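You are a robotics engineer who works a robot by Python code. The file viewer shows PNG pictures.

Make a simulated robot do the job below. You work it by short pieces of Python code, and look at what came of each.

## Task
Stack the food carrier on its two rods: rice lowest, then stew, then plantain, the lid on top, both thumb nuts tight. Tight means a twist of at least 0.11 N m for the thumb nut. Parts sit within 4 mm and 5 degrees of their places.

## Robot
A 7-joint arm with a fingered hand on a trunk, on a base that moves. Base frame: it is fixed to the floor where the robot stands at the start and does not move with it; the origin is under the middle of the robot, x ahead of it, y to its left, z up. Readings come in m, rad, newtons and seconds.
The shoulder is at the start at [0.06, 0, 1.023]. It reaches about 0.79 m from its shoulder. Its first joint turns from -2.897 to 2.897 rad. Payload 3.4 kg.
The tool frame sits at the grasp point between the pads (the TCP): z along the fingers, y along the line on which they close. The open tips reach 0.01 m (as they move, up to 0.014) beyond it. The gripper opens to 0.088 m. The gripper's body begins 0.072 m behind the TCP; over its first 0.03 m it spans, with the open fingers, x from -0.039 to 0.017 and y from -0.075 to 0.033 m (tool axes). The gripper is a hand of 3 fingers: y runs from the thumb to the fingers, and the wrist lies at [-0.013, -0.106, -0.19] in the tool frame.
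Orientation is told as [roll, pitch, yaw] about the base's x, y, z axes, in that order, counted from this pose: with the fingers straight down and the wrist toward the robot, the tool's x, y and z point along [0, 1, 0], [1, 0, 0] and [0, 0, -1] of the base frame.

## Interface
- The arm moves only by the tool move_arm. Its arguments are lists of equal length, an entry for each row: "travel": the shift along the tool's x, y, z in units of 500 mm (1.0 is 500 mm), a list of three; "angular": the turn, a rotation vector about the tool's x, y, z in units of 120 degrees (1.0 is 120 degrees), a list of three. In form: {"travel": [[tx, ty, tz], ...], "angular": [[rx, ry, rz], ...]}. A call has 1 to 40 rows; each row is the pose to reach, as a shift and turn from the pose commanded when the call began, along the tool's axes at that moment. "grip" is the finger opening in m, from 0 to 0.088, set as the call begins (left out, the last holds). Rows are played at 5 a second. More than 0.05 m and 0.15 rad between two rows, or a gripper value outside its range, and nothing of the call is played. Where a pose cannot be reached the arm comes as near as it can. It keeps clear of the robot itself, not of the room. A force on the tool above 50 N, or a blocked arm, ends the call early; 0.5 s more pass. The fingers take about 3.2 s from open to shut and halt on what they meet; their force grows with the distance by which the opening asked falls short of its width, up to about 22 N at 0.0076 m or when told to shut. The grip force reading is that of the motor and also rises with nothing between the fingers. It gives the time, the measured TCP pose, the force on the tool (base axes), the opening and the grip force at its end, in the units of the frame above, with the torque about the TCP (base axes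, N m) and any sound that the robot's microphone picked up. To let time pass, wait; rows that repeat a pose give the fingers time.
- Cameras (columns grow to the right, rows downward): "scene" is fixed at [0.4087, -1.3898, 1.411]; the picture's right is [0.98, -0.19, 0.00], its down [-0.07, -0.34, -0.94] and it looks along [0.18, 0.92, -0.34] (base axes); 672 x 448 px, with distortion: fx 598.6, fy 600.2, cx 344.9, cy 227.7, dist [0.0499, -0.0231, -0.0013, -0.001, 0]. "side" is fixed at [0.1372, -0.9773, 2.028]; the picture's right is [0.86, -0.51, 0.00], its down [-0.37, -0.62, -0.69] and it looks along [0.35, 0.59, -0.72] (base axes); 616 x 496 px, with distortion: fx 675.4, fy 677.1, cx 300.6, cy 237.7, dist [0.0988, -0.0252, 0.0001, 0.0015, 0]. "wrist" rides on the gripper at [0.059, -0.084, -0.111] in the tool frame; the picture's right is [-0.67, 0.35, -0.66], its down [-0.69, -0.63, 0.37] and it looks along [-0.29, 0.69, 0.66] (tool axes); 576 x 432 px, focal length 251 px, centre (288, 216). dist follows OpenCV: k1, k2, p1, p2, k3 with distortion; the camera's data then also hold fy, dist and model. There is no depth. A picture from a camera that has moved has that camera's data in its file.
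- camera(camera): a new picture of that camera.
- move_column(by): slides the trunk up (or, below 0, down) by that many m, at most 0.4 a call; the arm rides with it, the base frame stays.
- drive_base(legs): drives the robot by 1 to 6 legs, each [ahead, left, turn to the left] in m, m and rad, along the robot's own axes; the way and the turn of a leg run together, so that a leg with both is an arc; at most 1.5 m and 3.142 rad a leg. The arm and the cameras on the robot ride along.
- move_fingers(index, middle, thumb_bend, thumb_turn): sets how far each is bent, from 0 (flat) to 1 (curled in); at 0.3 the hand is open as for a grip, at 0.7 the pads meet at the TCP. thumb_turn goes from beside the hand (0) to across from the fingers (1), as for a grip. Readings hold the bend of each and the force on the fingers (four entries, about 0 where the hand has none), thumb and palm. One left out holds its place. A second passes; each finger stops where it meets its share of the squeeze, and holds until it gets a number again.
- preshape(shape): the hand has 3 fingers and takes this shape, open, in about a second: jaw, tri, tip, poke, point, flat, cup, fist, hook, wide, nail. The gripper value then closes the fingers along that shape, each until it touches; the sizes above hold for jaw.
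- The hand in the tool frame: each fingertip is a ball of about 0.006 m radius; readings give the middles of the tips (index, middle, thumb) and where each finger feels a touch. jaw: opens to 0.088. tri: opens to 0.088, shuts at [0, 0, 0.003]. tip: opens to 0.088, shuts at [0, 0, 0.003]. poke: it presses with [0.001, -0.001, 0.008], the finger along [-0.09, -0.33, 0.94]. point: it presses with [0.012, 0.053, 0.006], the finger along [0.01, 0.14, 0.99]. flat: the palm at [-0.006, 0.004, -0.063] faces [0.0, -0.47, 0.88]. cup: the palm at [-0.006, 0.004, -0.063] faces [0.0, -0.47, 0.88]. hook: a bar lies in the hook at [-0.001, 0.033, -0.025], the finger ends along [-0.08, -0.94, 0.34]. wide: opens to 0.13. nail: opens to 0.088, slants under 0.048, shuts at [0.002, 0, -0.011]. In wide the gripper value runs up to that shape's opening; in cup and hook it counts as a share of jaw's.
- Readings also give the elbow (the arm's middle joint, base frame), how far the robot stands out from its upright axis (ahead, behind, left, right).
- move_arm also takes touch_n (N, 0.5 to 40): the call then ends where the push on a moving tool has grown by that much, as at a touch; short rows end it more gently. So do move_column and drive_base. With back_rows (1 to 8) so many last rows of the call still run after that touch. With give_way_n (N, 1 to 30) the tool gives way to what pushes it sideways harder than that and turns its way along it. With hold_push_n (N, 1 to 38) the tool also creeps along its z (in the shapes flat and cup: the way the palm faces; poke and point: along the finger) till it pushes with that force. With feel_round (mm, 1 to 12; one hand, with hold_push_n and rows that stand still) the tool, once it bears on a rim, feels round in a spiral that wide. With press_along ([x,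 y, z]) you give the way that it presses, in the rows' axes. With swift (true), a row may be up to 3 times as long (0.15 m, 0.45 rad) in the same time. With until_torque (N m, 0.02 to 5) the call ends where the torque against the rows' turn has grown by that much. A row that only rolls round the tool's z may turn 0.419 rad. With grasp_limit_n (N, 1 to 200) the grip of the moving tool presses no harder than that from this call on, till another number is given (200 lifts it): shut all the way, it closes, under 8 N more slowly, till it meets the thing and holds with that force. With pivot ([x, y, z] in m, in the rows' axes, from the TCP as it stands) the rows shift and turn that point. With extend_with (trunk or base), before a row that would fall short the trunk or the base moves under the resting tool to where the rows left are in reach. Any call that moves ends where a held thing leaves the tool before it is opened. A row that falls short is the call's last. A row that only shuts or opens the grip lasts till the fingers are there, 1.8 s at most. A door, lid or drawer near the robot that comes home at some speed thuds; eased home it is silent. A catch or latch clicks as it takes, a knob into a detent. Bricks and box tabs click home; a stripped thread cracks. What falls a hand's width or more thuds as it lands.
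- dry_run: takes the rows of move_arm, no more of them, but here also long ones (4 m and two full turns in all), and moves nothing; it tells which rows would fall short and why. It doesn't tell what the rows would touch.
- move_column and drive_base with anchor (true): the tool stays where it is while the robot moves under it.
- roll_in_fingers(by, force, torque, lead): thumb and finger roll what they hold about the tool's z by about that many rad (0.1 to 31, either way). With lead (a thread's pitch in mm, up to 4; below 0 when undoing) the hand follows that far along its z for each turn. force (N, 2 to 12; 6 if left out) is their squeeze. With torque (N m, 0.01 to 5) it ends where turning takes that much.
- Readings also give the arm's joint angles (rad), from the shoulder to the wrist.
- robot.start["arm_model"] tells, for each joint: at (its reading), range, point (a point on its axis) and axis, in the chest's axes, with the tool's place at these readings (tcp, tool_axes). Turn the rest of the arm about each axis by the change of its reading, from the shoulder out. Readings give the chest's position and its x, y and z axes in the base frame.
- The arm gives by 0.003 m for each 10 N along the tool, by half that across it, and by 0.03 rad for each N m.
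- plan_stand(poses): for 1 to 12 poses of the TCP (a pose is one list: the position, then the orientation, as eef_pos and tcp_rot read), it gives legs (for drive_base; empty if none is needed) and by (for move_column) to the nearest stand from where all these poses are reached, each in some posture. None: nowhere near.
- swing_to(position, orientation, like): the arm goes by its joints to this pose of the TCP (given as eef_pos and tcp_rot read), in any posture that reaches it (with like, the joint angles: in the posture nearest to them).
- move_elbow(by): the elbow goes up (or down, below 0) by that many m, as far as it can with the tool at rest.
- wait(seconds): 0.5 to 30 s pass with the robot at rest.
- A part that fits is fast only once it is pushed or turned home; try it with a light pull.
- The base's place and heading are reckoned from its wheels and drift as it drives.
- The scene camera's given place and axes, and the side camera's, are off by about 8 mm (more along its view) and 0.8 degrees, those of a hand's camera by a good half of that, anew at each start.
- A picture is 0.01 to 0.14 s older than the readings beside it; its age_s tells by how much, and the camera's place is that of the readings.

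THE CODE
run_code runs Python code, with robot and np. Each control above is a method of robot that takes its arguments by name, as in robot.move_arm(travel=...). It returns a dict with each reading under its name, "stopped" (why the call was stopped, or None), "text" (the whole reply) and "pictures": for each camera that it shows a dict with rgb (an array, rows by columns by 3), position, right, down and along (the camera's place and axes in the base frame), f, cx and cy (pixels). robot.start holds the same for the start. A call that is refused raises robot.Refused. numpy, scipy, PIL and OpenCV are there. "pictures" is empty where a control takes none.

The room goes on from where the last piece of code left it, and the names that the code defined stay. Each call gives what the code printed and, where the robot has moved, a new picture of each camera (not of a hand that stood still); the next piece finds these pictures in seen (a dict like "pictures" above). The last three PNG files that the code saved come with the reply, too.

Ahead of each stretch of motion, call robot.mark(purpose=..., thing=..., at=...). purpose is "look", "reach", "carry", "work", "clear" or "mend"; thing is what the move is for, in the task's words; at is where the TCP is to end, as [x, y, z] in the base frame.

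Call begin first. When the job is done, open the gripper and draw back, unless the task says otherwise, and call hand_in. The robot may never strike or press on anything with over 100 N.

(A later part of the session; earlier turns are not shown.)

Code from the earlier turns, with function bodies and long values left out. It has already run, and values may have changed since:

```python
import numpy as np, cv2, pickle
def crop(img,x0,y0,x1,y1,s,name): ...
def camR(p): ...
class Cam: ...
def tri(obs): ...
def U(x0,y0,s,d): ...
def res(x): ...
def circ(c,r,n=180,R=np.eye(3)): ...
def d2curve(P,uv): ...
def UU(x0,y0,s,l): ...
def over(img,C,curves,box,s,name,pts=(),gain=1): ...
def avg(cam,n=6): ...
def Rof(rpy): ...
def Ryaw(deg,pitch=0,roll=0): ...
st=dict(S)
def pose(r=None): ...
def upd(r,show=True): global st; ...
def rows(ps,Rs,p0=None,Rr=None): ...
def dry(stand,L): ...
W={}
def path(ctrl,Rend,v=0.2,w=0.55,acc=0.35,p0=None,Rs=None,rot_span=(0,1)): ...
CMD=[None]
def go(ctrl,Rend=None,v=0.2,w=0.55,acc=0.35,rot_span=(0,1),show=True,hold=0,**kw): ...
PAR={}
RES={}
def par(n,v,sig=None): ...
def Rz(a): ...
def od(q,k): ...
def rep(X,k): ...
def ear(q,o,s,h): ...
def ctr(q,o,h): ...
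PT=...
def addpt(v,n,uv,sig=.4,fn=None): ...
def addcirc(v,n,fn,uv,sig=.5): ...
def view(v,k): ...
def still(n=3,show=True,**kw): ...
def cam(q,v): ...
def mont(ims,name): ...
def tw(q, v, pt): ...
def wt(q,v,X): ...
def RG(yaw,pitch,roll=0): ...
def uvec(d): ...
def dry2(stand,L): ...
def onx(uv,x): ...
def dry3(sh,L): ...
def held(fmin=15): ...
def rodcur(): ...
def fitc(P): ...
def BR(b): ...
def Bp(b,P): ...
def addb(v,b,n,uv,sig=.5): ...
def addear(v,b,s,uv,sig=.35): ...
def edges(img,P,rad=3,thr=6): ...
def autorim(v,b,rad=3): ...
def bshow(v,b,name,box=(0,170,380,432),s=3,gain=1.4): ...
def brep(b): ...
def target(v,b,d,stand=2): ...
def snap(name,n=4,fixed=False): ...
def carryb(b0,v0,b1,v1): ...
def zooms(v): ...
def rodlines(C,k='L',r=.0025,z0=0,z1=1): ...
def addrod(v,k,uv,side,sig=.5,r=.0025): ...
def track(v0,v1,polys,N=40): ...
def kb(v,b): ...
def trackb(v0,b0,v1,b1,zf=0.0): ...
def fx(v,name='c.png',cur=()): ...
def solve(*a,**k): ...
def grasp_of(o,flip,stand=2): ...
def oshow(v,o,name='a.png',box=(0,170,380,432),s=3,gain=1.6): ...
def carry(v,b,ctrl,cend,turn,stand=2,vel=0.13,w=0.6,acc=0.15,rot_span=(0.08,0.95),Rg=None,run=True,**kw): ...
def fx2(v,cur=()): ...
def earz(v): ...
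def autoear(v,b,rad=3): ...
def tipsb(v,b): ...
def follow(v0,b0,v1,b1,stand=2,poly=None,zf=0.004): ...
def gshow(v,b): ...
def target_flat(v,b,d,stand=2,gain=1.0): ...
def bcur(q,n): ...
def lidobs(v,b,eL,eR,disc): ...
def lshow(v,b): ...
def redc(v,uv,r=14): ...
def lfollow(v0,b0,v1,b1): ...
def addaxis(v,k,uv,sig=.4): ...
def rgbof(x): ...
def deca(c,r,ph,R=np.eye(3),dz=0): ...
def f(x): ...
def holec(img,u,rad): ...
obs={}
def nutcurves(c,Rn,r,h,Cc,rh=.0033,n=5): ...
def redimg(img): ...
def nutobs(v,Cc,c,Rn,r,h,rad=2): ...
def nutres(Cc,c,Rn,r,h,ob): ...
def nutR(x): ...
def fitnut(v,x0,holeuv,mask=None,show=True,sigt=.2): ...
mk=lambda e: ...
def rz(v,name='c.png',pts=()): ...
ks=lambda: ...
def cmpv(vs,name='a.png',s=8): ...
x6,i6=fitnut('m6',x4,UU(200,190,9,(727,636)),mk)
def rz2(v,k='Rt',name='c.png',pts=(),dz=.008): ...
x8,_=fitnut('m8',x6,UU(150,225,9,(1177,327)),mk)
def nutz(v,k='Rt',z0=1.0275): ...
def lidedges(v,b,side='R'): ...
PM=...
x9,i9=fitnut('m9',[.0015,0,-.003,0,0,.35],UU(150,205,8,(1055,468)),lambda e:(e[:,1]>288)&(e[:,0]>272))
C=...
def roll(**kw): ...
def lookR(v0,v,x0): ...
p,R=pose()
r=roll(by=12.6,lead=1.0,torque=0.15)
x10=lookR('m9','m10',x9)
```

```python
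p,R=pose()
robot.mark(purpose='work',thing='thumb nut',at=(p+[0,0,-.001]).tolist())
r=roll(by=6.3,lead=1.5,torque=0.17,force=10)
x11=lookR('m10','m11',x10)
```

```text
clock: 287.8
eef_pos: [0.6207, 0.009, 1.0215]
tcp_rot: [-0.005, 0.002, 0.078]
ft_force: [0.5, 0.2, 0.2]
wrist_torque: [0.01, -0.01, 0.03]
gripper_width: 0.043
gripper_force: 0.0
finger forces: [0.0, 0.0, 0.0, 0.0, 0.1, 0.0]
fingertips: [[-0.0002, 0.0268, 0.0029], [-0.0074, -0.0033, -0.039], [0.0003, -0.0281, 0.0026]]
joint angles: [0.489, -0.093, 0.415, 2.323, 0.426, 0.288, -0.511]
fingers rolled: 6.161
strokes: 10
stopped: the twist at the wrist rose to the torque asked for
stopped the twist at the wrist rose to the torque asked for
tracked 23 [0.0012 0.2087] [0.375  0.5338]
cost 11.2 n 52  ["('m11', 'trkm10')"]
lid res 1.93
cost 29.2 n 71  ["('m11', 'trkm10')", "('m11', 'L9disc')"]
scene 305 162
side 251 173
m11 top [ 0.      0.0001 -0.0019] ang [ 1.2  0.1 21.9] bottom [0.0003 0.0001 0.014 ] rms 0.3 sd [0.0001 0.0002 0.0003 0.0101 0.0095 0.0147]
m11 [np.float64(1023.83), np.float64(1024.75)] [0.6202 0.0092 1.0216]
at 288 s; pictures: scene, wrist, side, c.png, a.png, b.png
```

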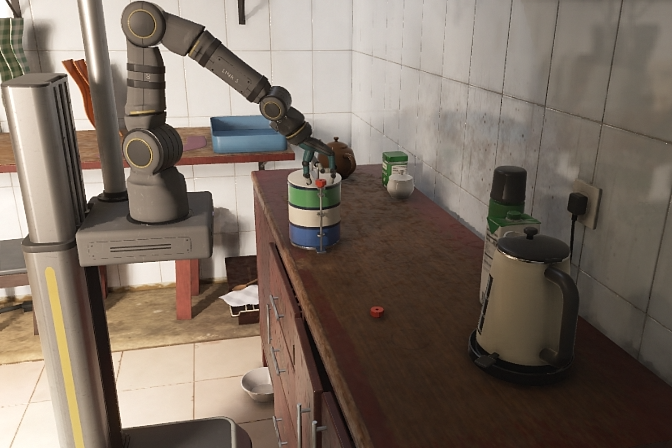

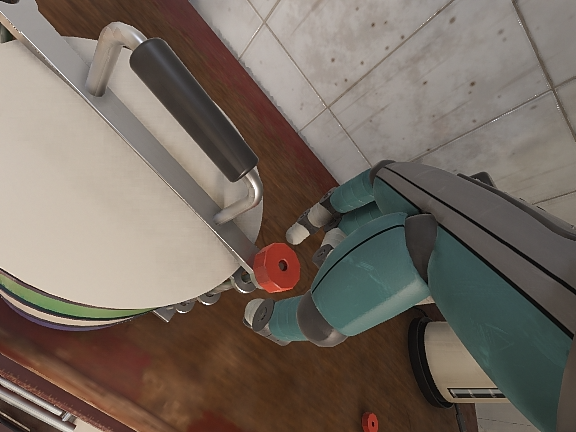

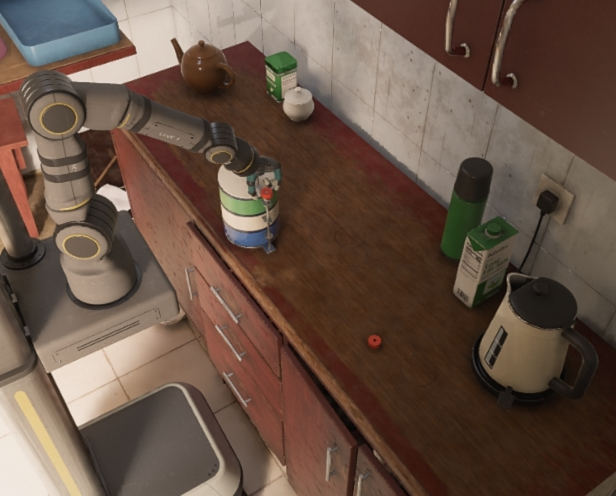

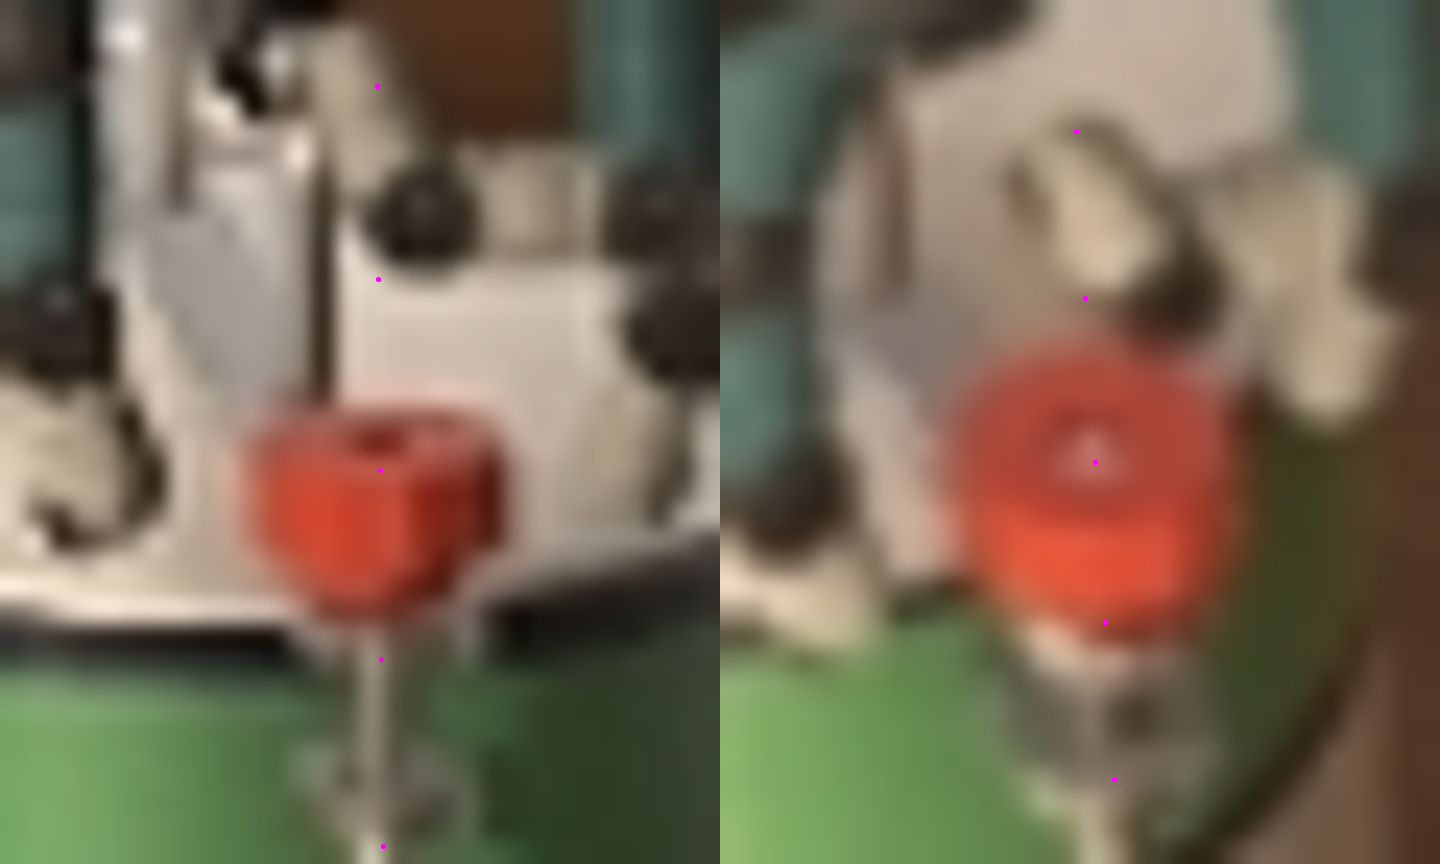

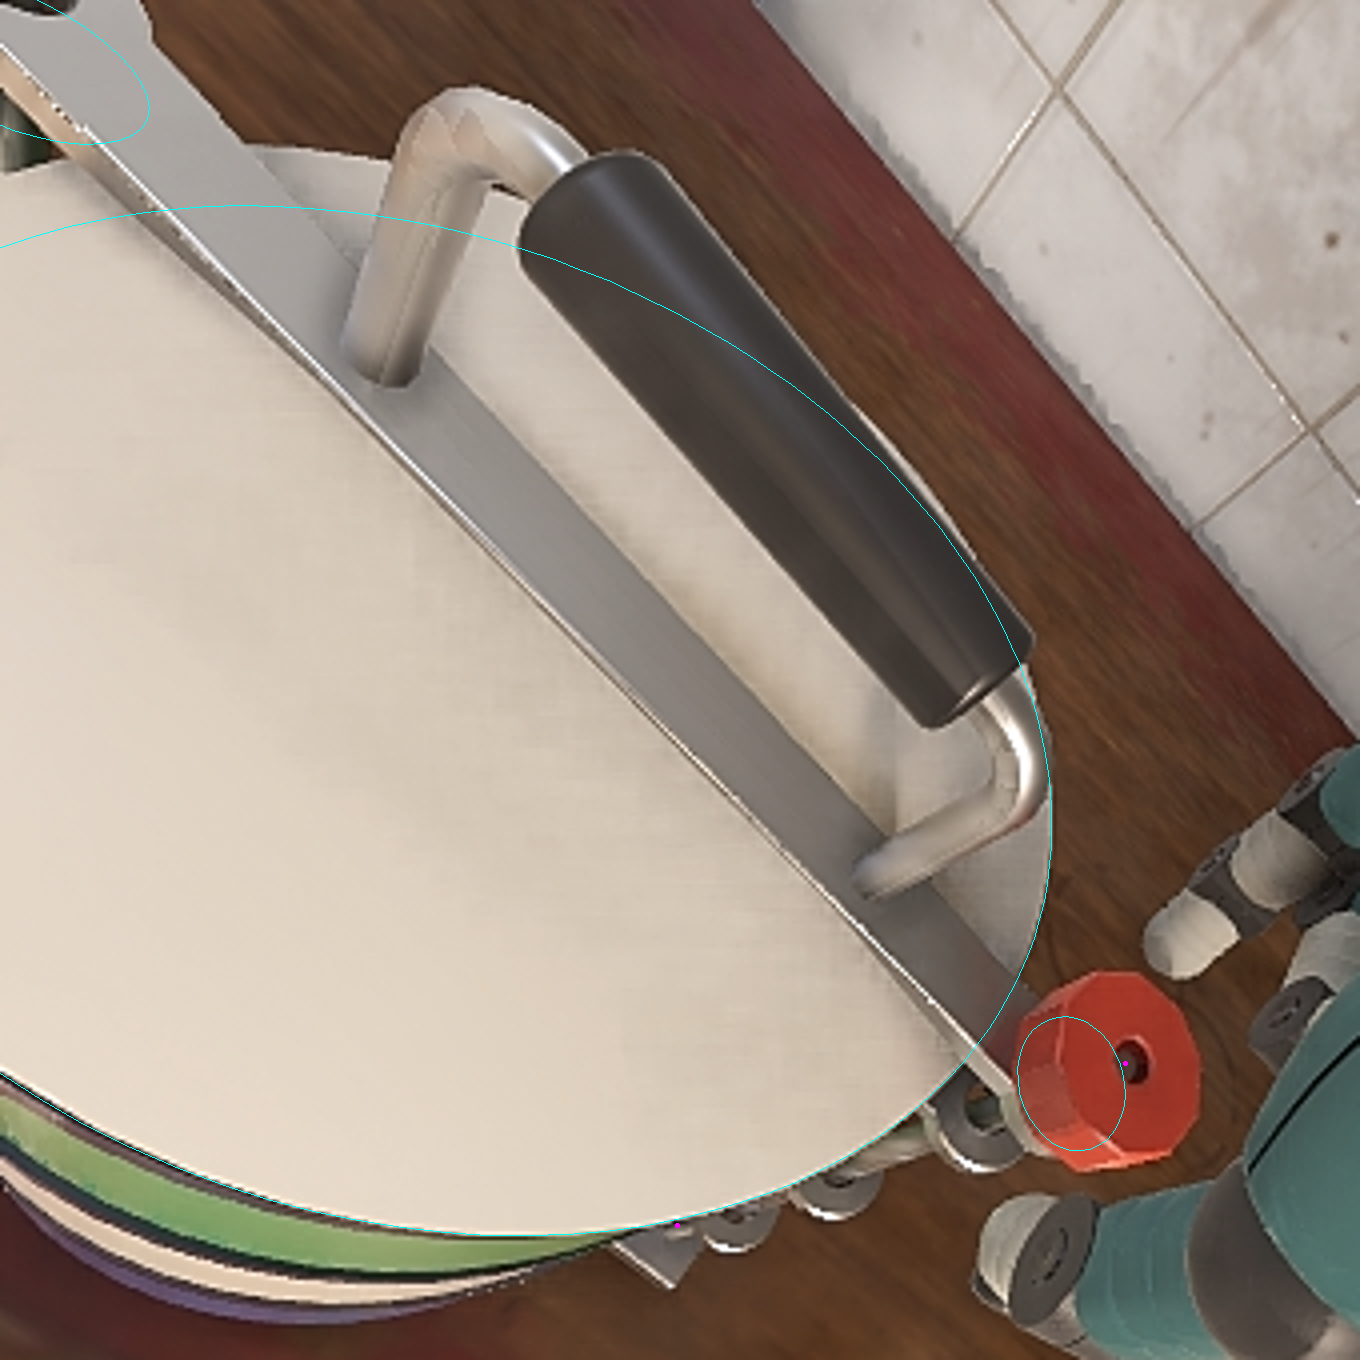

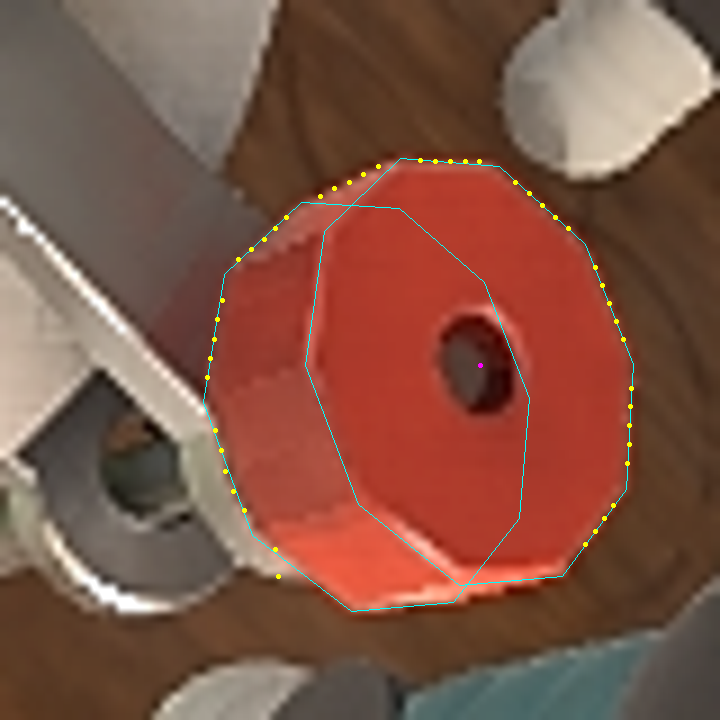

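```python
v='m11'; del RES[v,'L9disc']
par('L10',PAR['L9']+[0,0,.004,0,-.06,0],[.003]*3+[.1,.1,.01])
disc=UU(0,0,4,[(5,172),(55,160),(250,144),(320,148),(388,159),(1035,700),(1052,800),(1040,910),(1008,992),(940,1080),(800,1180),(600,1233),(400,1226),(200,1175),(5,1075)])
addb(v,'L10','disc',disc,.6)
addb(v,'L10','holeL',UU(0,0,4,[(5,10),(40,16),(68,10),(78,0)]),.8)
addb(v,'L10','earL',UU(0,0,4,[(140,0),(152,30)]),.8)
solve(['e_m11','L10'],kb(v,'L10')); brep('L10')
cmpv(['m10','m11'],s=10)
mont([over(W[k]['rgb'],None,[],(0,0,70,80),10,None,[],1.2) for k in('m10','m11')],'b.png')
mont([over(W[k]['rgb'],None,[],(140,250,270,340),6,None,[],1.3) for k in('m10','m11')],'c.png')
```

```text
cost 14.6 n 79  ["('m11', 'trkm10')"]
L10 [ 0.6165  0.0918  1.0119 -0.0164 -0.0726  1.6181] +- [0.0003 0.0003 0.0005 0.0077 0.0061 0.0043]
tilt/yaw deg [-0.9409 -4.1604 92.713 ] rod yaw 92.76979017574713 
 L ear-tip mm [ 0.2828 -0.8626 -2.0284] R [  0.1964  -0.4275 -14.1076]
at 288 s; pictures: a.png, b.png, c.png
```

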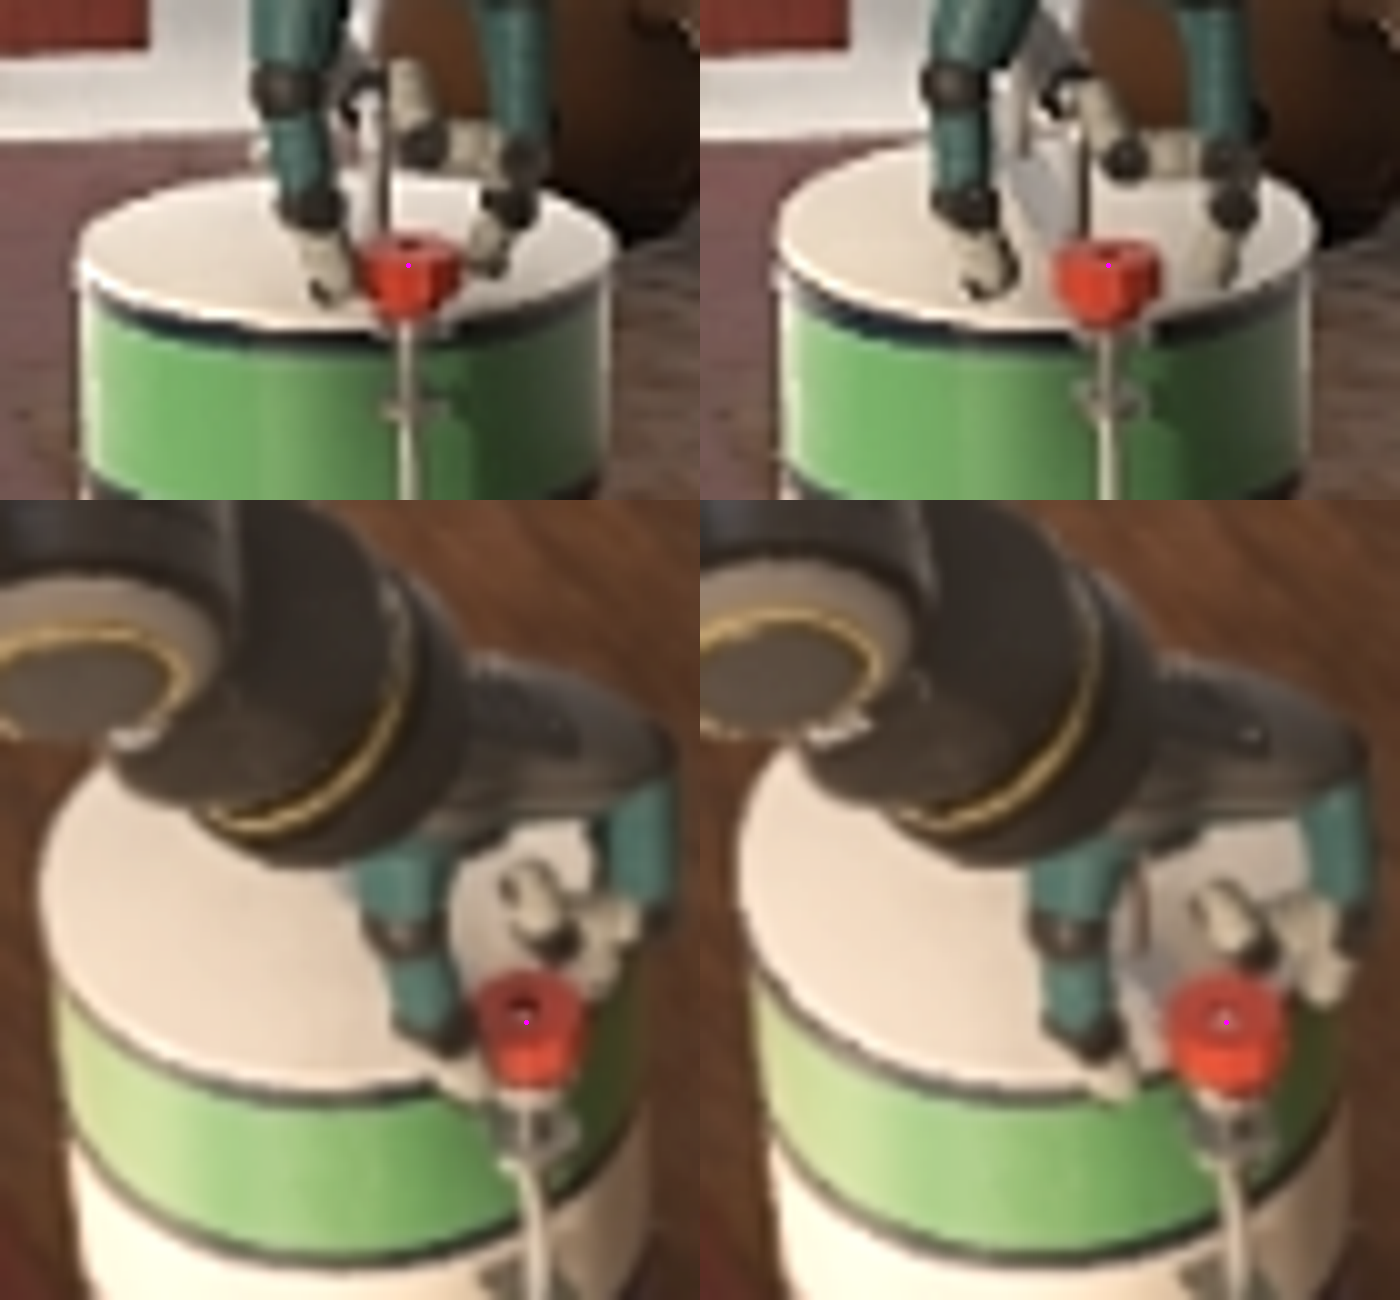

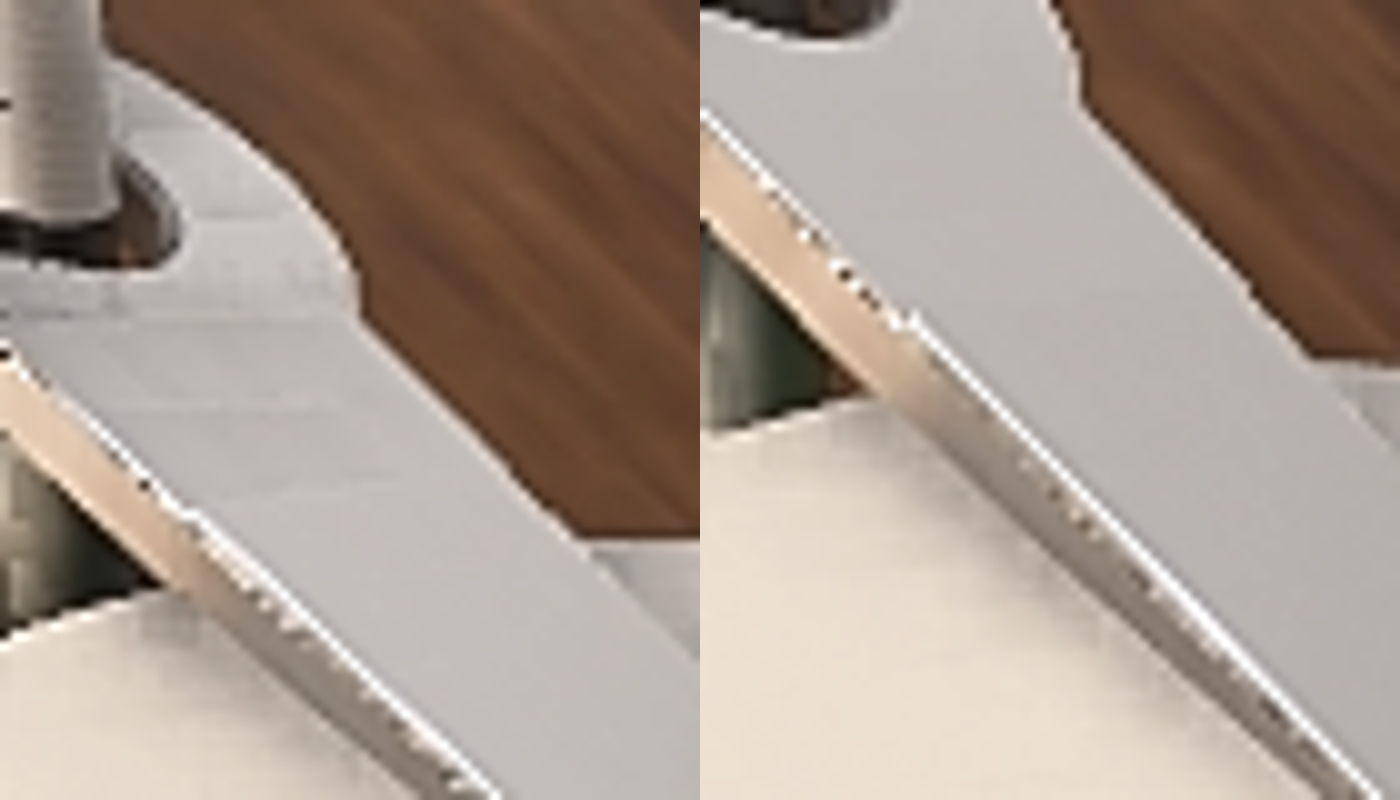

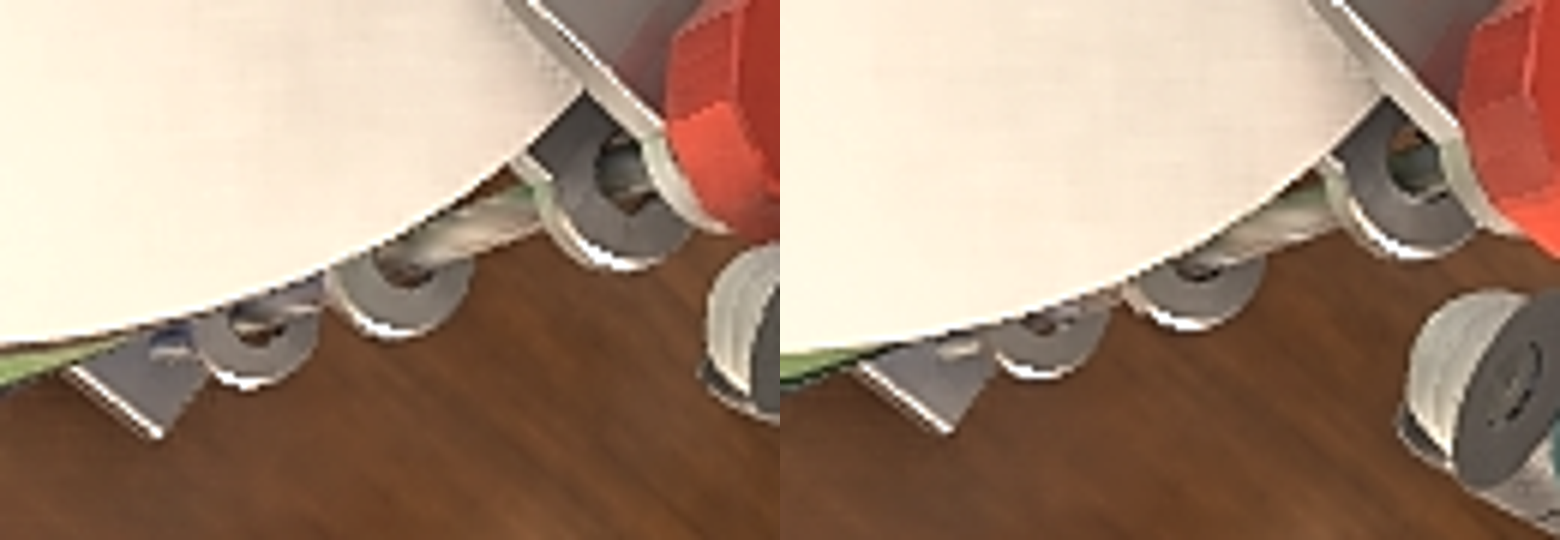

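```python
p,R=pose()
robot.mark(purpose='mend',thing='thumb nut',at=p.tolist())
r=roll(by=-3.5,torque=0.3,force=12)
x12=lookR('m11','m12',x11)
```

```text
clock: 305.4
eef_pos: [0.6208, 0.0085, 1.0215]
tcp_rot: [-0.003, 0.001, 0.076]
ft_force: [0.1, -1.0, -0.9]
mean force: [1.4, 0.28, 0.07]
wrist_torque: [0.01, -0.03, -0.02]
gripper_width: 0.0292
gripper_force: 0.0
finger forces: [0.0, 0.0, 0.0, 0.0, 0.0, 0.0]
fingertips: [[0.0016, 0.0196, 0.0046], [-0.0069, -0.0032, -0.0427], [-0.0012, -0.0204, 0.0021]]
joint angles: [0.489, -0.093, 0.414, 2.321, 0.428, 0.288, -0.513]
fingers rolled: -3.526
strokes: 7
stopped None
tracked 27 [0.2391 0.1774] [0.2876 0.2925]
cost 4.4 n 60  []
lid res 2.38
cost 15.0 n 75  []
scene 305 162
side 251 173
m12 top [ 0.0006 -0.0007 -0.003 ] ang [ 1.9 -1.9 12. ] bottom [ 0.0011 -0.0002  0.013 ] rms 0.34 sd [0.0002 0.0003 0.0003 0.0137 0.0142 0.0155]
m12 [np.float64(1024.04), np.float64(1025.01)] [0.6205 0.0096 1.0237]
at 305 s; pictures: scene, wrist, side, c.png, a.png, b.png
```

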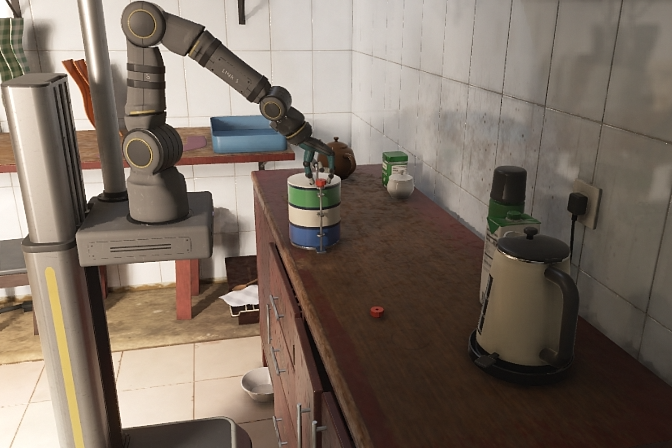

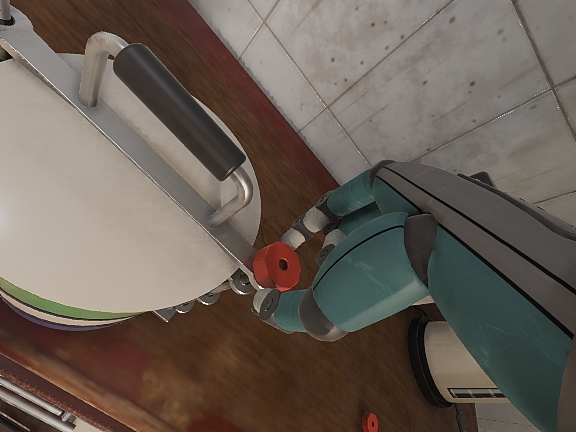

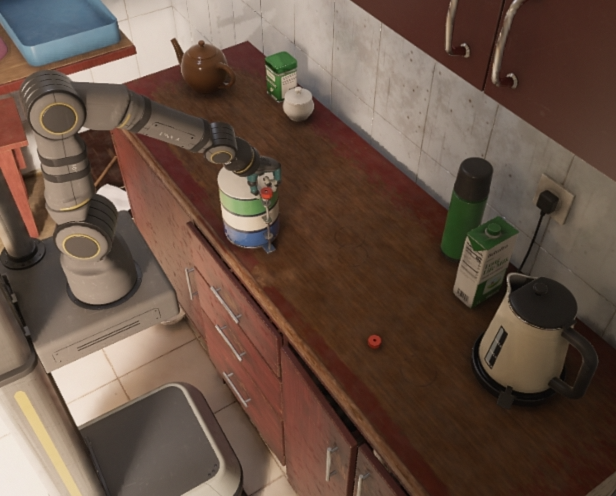

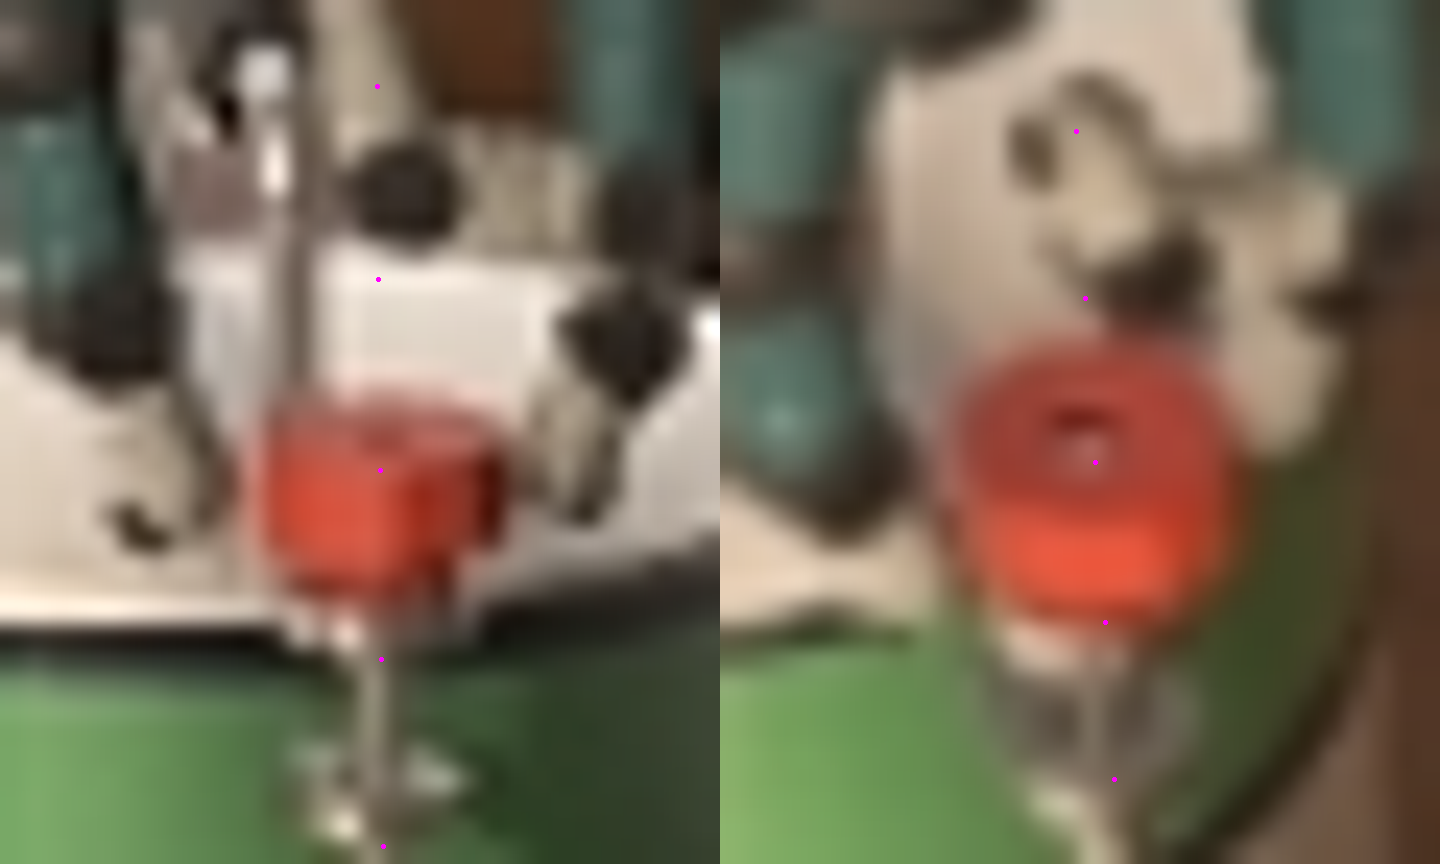

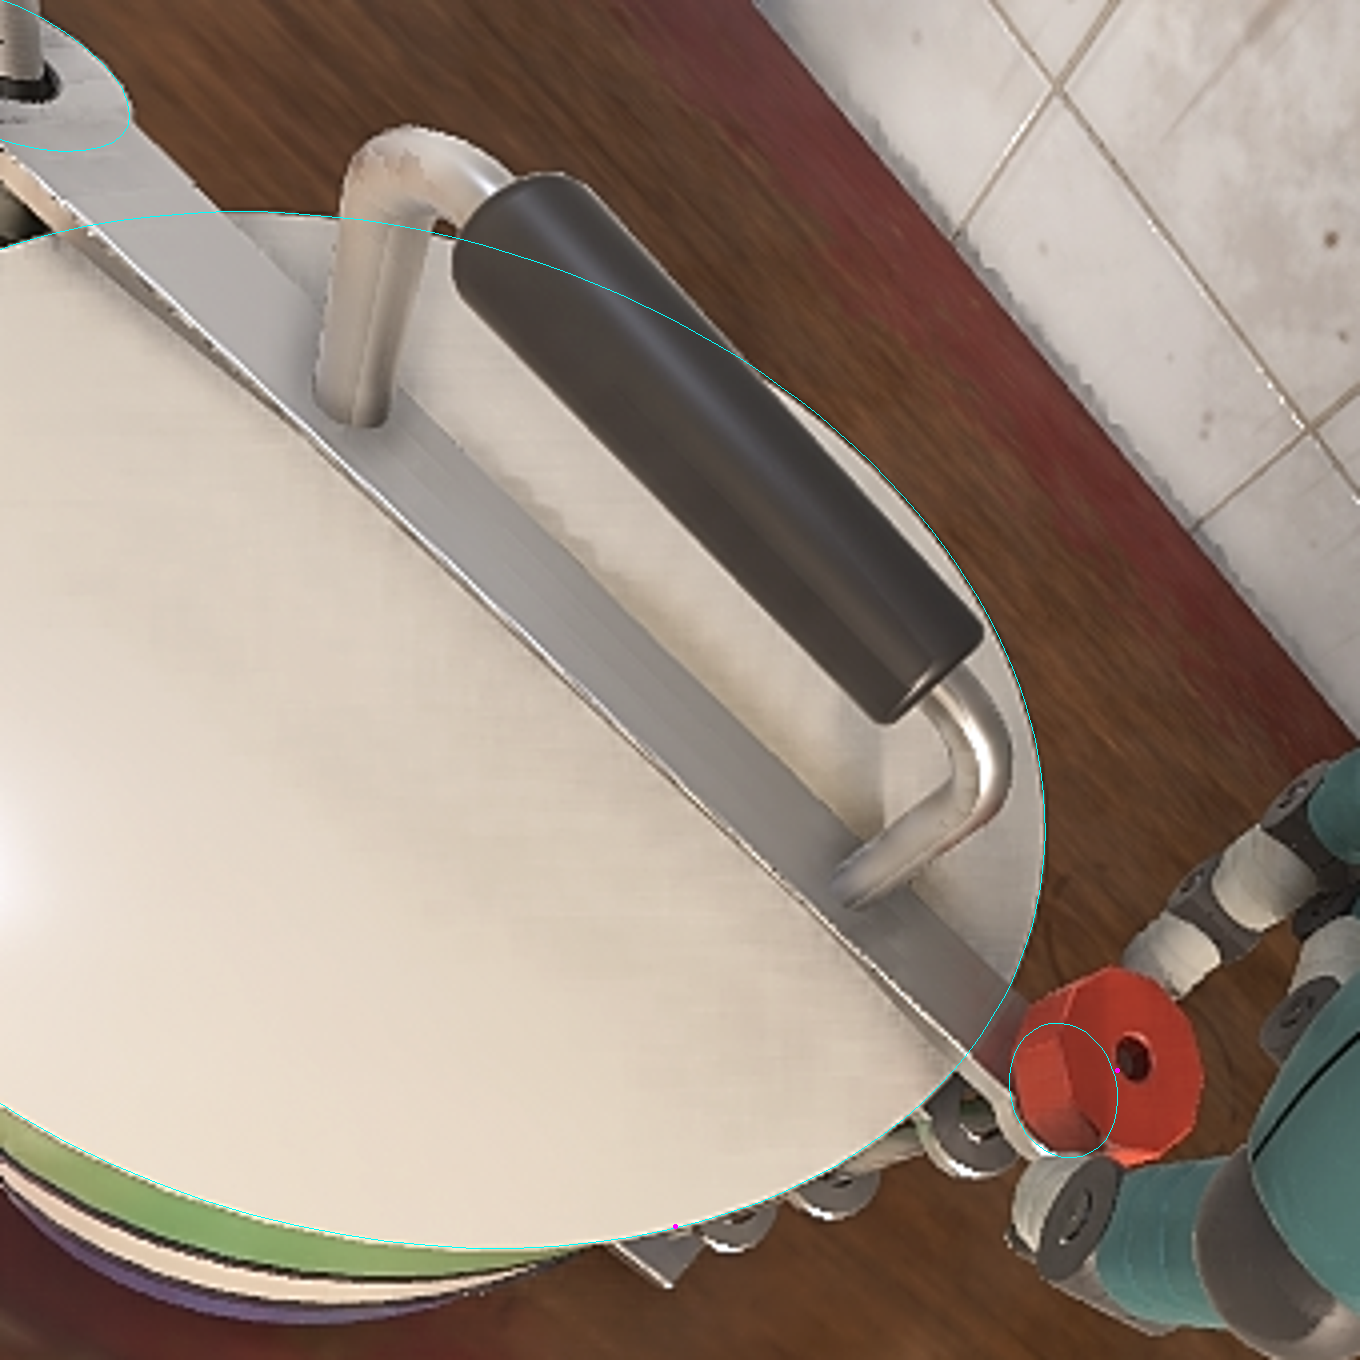

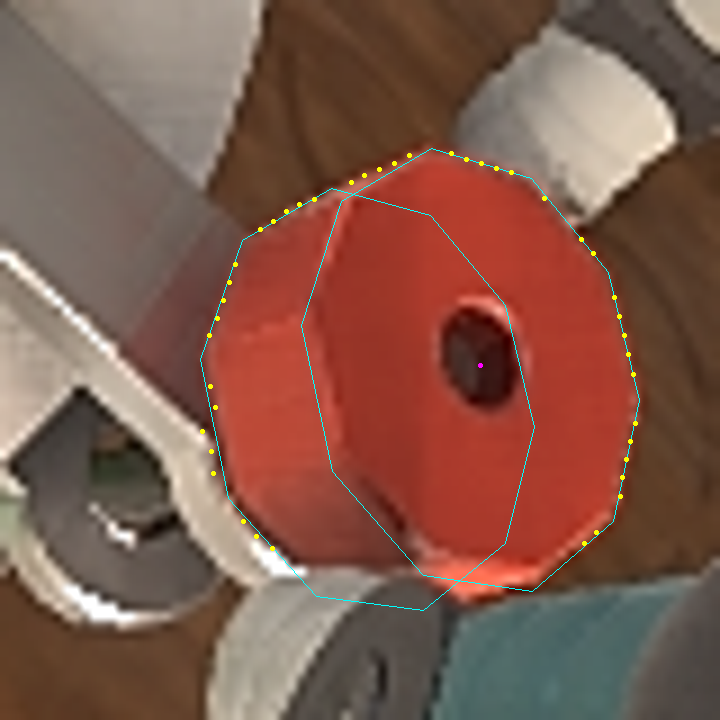

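```python
p,R=pose()
X2=tri([cam(PAR,'scene'),cam(PAR,'side')],[obs['scene','n2'],obs['side','n2']]) if False else (cam(PAR,'side').onz(obs['side','n2'],.8472)+PT['n2'](PAR))/2
N2=rep(X2,3)+[-.0005,.001,0]; print(X2,N2)
H=np.array([N2[0],N2[1],.874])
robot.mark(purpose='reach',thing='thumb nut',at=[N2[0],N2[1],.8448])
CMD[0]=None
r=go([p+[0,0,.04],p+[.02,-.12,.04],[H[0],H[1],.97],H],RG(-15,0),v=.2,grip=.046)
CMD[0]=None
snap('m13',fixed=True); view('m13',3)
C=cam(PAR,'m13'); u=C.proj(X2); x0,y0=int(u[0])-50,int(u[1])-45; print(x0,y0)
over(W['m13']['rgb'],C,[],(x0,y0,x0+100,y0+90),10,'b.png',[X2],1.2); print(st['joint angles'])
cmpv(['l7','m13'],s=10)
```

```text
[ 0.681  -0.3389  0.847 ] [ 0.6813 -0.3394  0.847 ]
{'stopped': None, 'clock': 309.6, 'eef_pos': [0.649, -0.3412, 0.8693], 'tcp_rot': [0.006, 0.001, -0.267], 'ft_force': [0.4, 0.4, -0.4], 'wrist_torque': [-0.01, -0.01, 0.0], 'gripper_width': 0.0441, 'gripper_force': 0.1, 'finger forces': [0.1, 0.0, 0.1, 0.1, 0.0, 0.0], 'fingertips': [[0.0005, 0.0289, 0.0035], [-0.0073, -0.0032, -0.0394], [0.0, -0.0285, 0.003]]}
  extra {"joints allow a turn about the tool's z of": [2.269, -1.222]}
216 187
[0.953, 0.833, 0.162, 1.574, 0.881, 0.309, -1.4]
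at 310 s; pictures: scene, wrist, side, b.png, a.png
```

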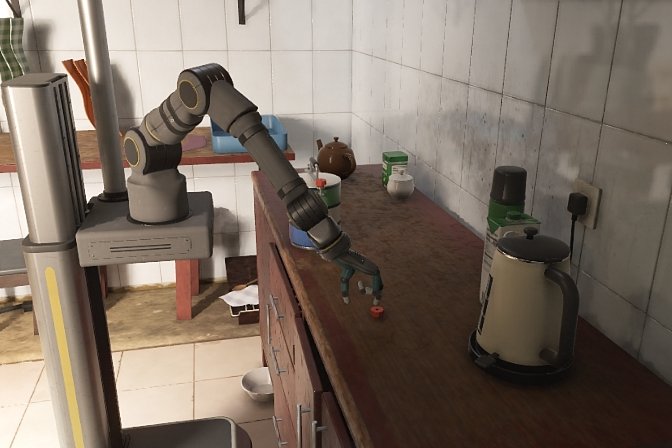

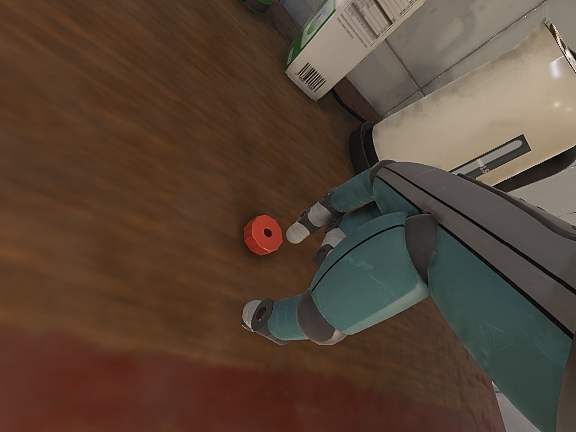

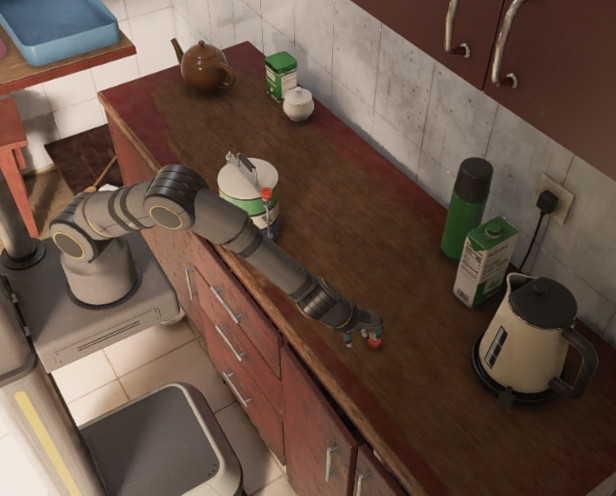

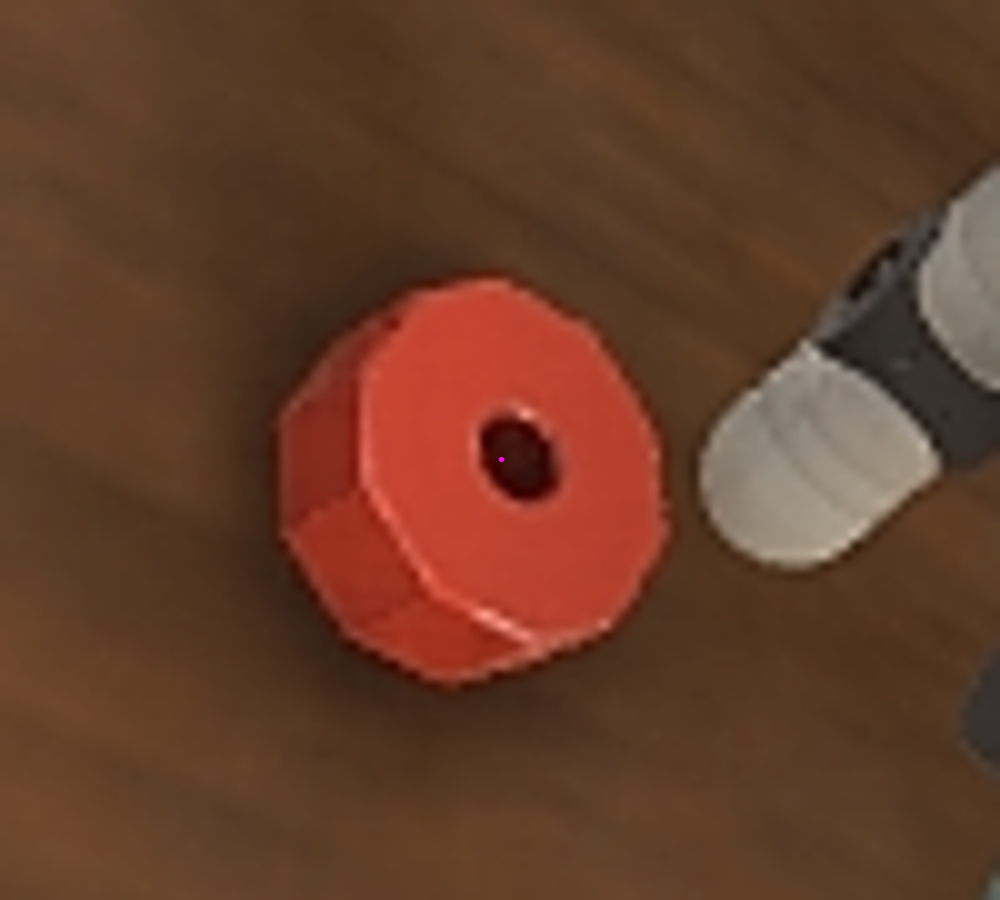

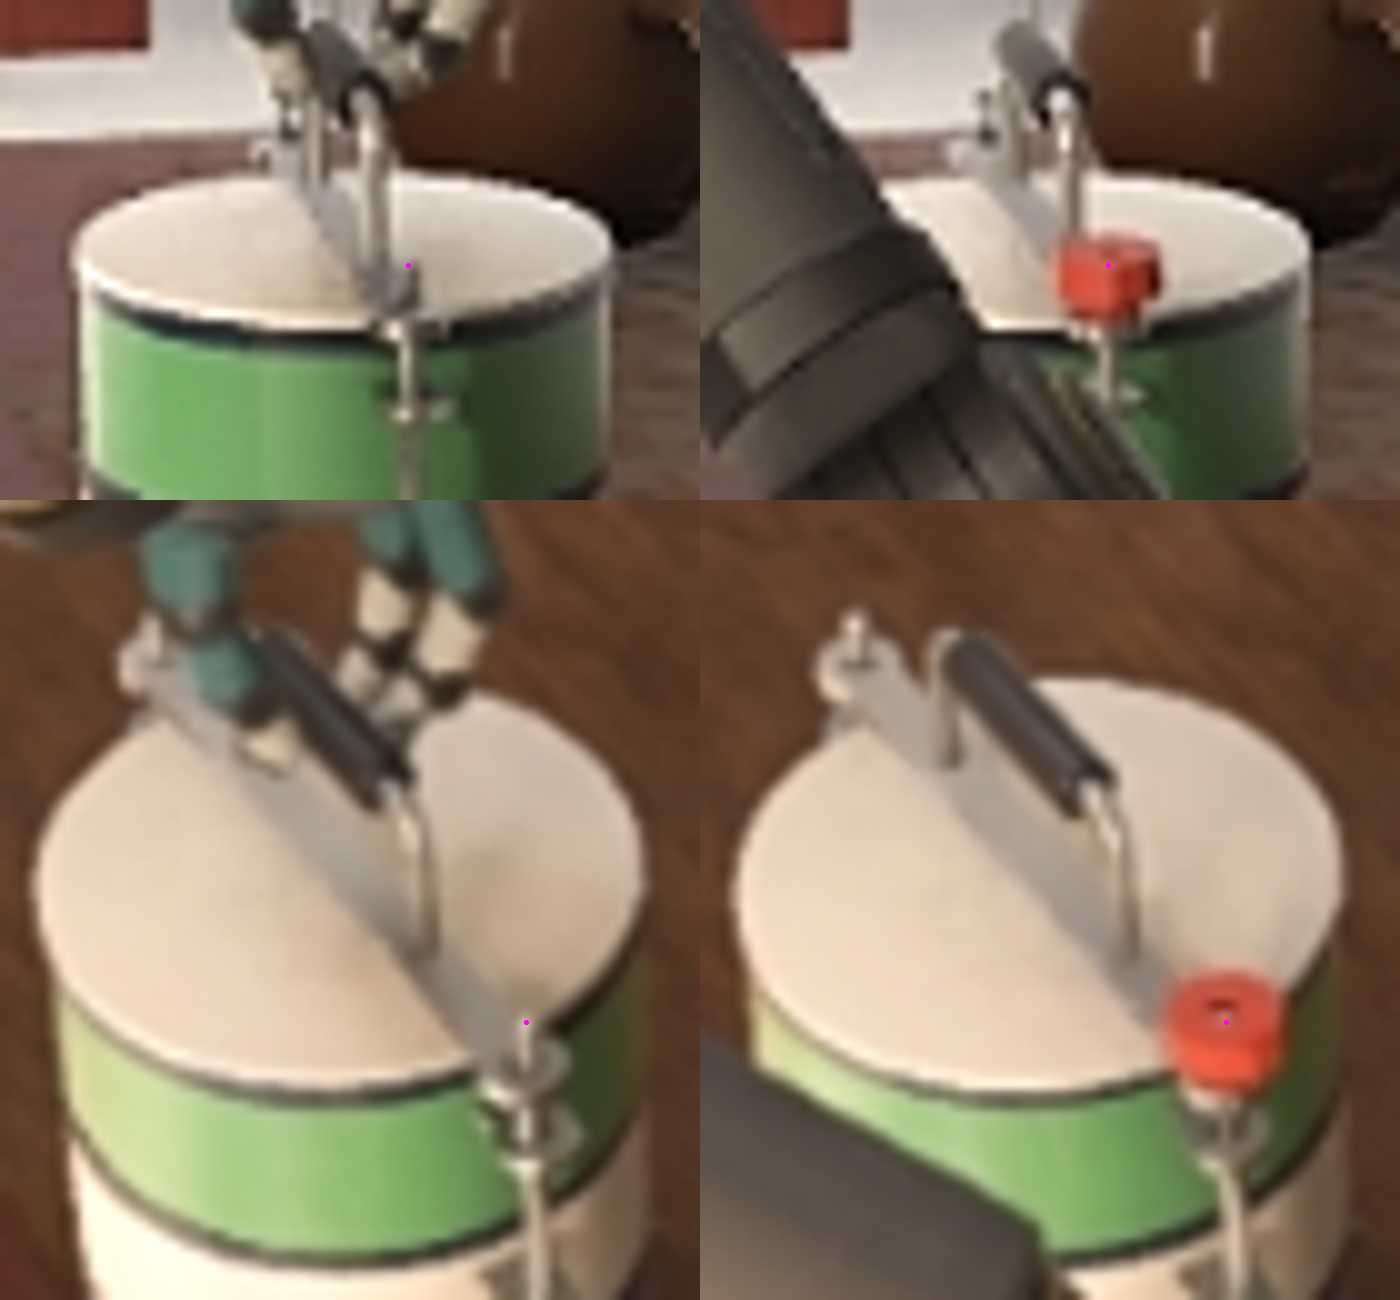

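```python
print(st['text'])
print(robot.dry_run(travel=[[0,0,0],[0,.2,0]],angular=[[0,0,0]]*2)['text'])
print(robot.dry_run(travel=[[0,0,0]],angular=[[0,0,0]])['text'])
p,R=pose(); print(np.array(st['fingertips'])@R.T+p)
C=cam(PAR,'m13'); h13=UU(216,187,10,(520,455)); X=C.onz(h13,.847); xt=wt(PAR,'m13',X); print(X,xt)
V=C.onz(UU(216,187,10,[(505,278),(668,535),(360,488)]),.847)-X; ph=np.degrees(np.arctan2(V[:,1],V[:,0]))%36; print(ph)
x13,im=fitnut('m13',[*xt,0,0,np.radians(ph[0])-st['tcp_rot'][2]],h13)
print(p+R@x13[:3],'flats yaw',(np.degrees(x13[5]+st['tcp_rot'][2])+18)%36-36)
```

```text
clock: 309.6
eef_pos: [0.649, -0.3412, 0.8693]
tcp_rot: [0.006, 0.001, -0.267]
ft_force: [0.4, 0.4, -0.4]
wrist_torque: [-0.01, -0.01, 0.0]
gripper_width: 0.0441
gripper_force: 0.1
shape: tip
bend: [0.49, 0.93, 0.51, 1.0]
finger forces: [0.1, 0.0, 0.1, 0.1, 0.0, 0.0]
fingertips: [[0.0005, 0.0289, 0.0035], [-0.0073, -0.0032, -0.0394], [0.0, -0.0285, 0.003]]
joint angles: [0.953, 0.833, 0.162, 1.574, 0.881, 0.309, -1.4]
elbow: [0.3698, -0.1657, 1.2653]
joints allow a turn about the tool's z of: [2.269, -1.222]
trunk travel left (down, up): [-0.588, 0.002]
robot x, y, heading: [0.1803, 0.0058, -0.005]
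stands out: [0.515, 0.26, 0.27, 0.383]
chest position: [0.1806, 0.0049, 1.1138]
chest axes: [[1.0, 0.0003, 0.0003], [-0.0003, 1.0, 0.0002], [-0.0003, -0.0002, 1.0]]
every row is in reach
fingertips at the last pose, as now bent (base frame): [[0.774, -0.377, 0.868], [0.743, -0.376, 0.911], [0.719, -0.362, 0.869]]
every row is in reach
fingertips at the last pose, as now bent (base frame): [[0.678, -0.351, 0.868], [0.646, -0.35, 0.911], [0.623, -0.336, 0.869]]
[[ 0.6775 -0.3459  0.8658]
 [ 0.6445 -0.348   0.9087]
 [ 0.621  -0.3361  0.8663]]
[ 0.6821 -0.3402  0.847 ] [0.0081 0.0316 0.024 ]
[21.0885 21.2617 21.1299]
m13 top [0.0086 0.0304 0.0228] ang [-0.4  0.1 35.1] bottom [0.0085 0.0303 0.0388] rms 0.1 sd [0.0001 0.0002 0.0003 0.0111 0.0093 0.0143]
[ 0.6804 -0.338   0.8465] flats yaw -34.17518541744762
at 310 s; pictures: scene, wrist, side
```

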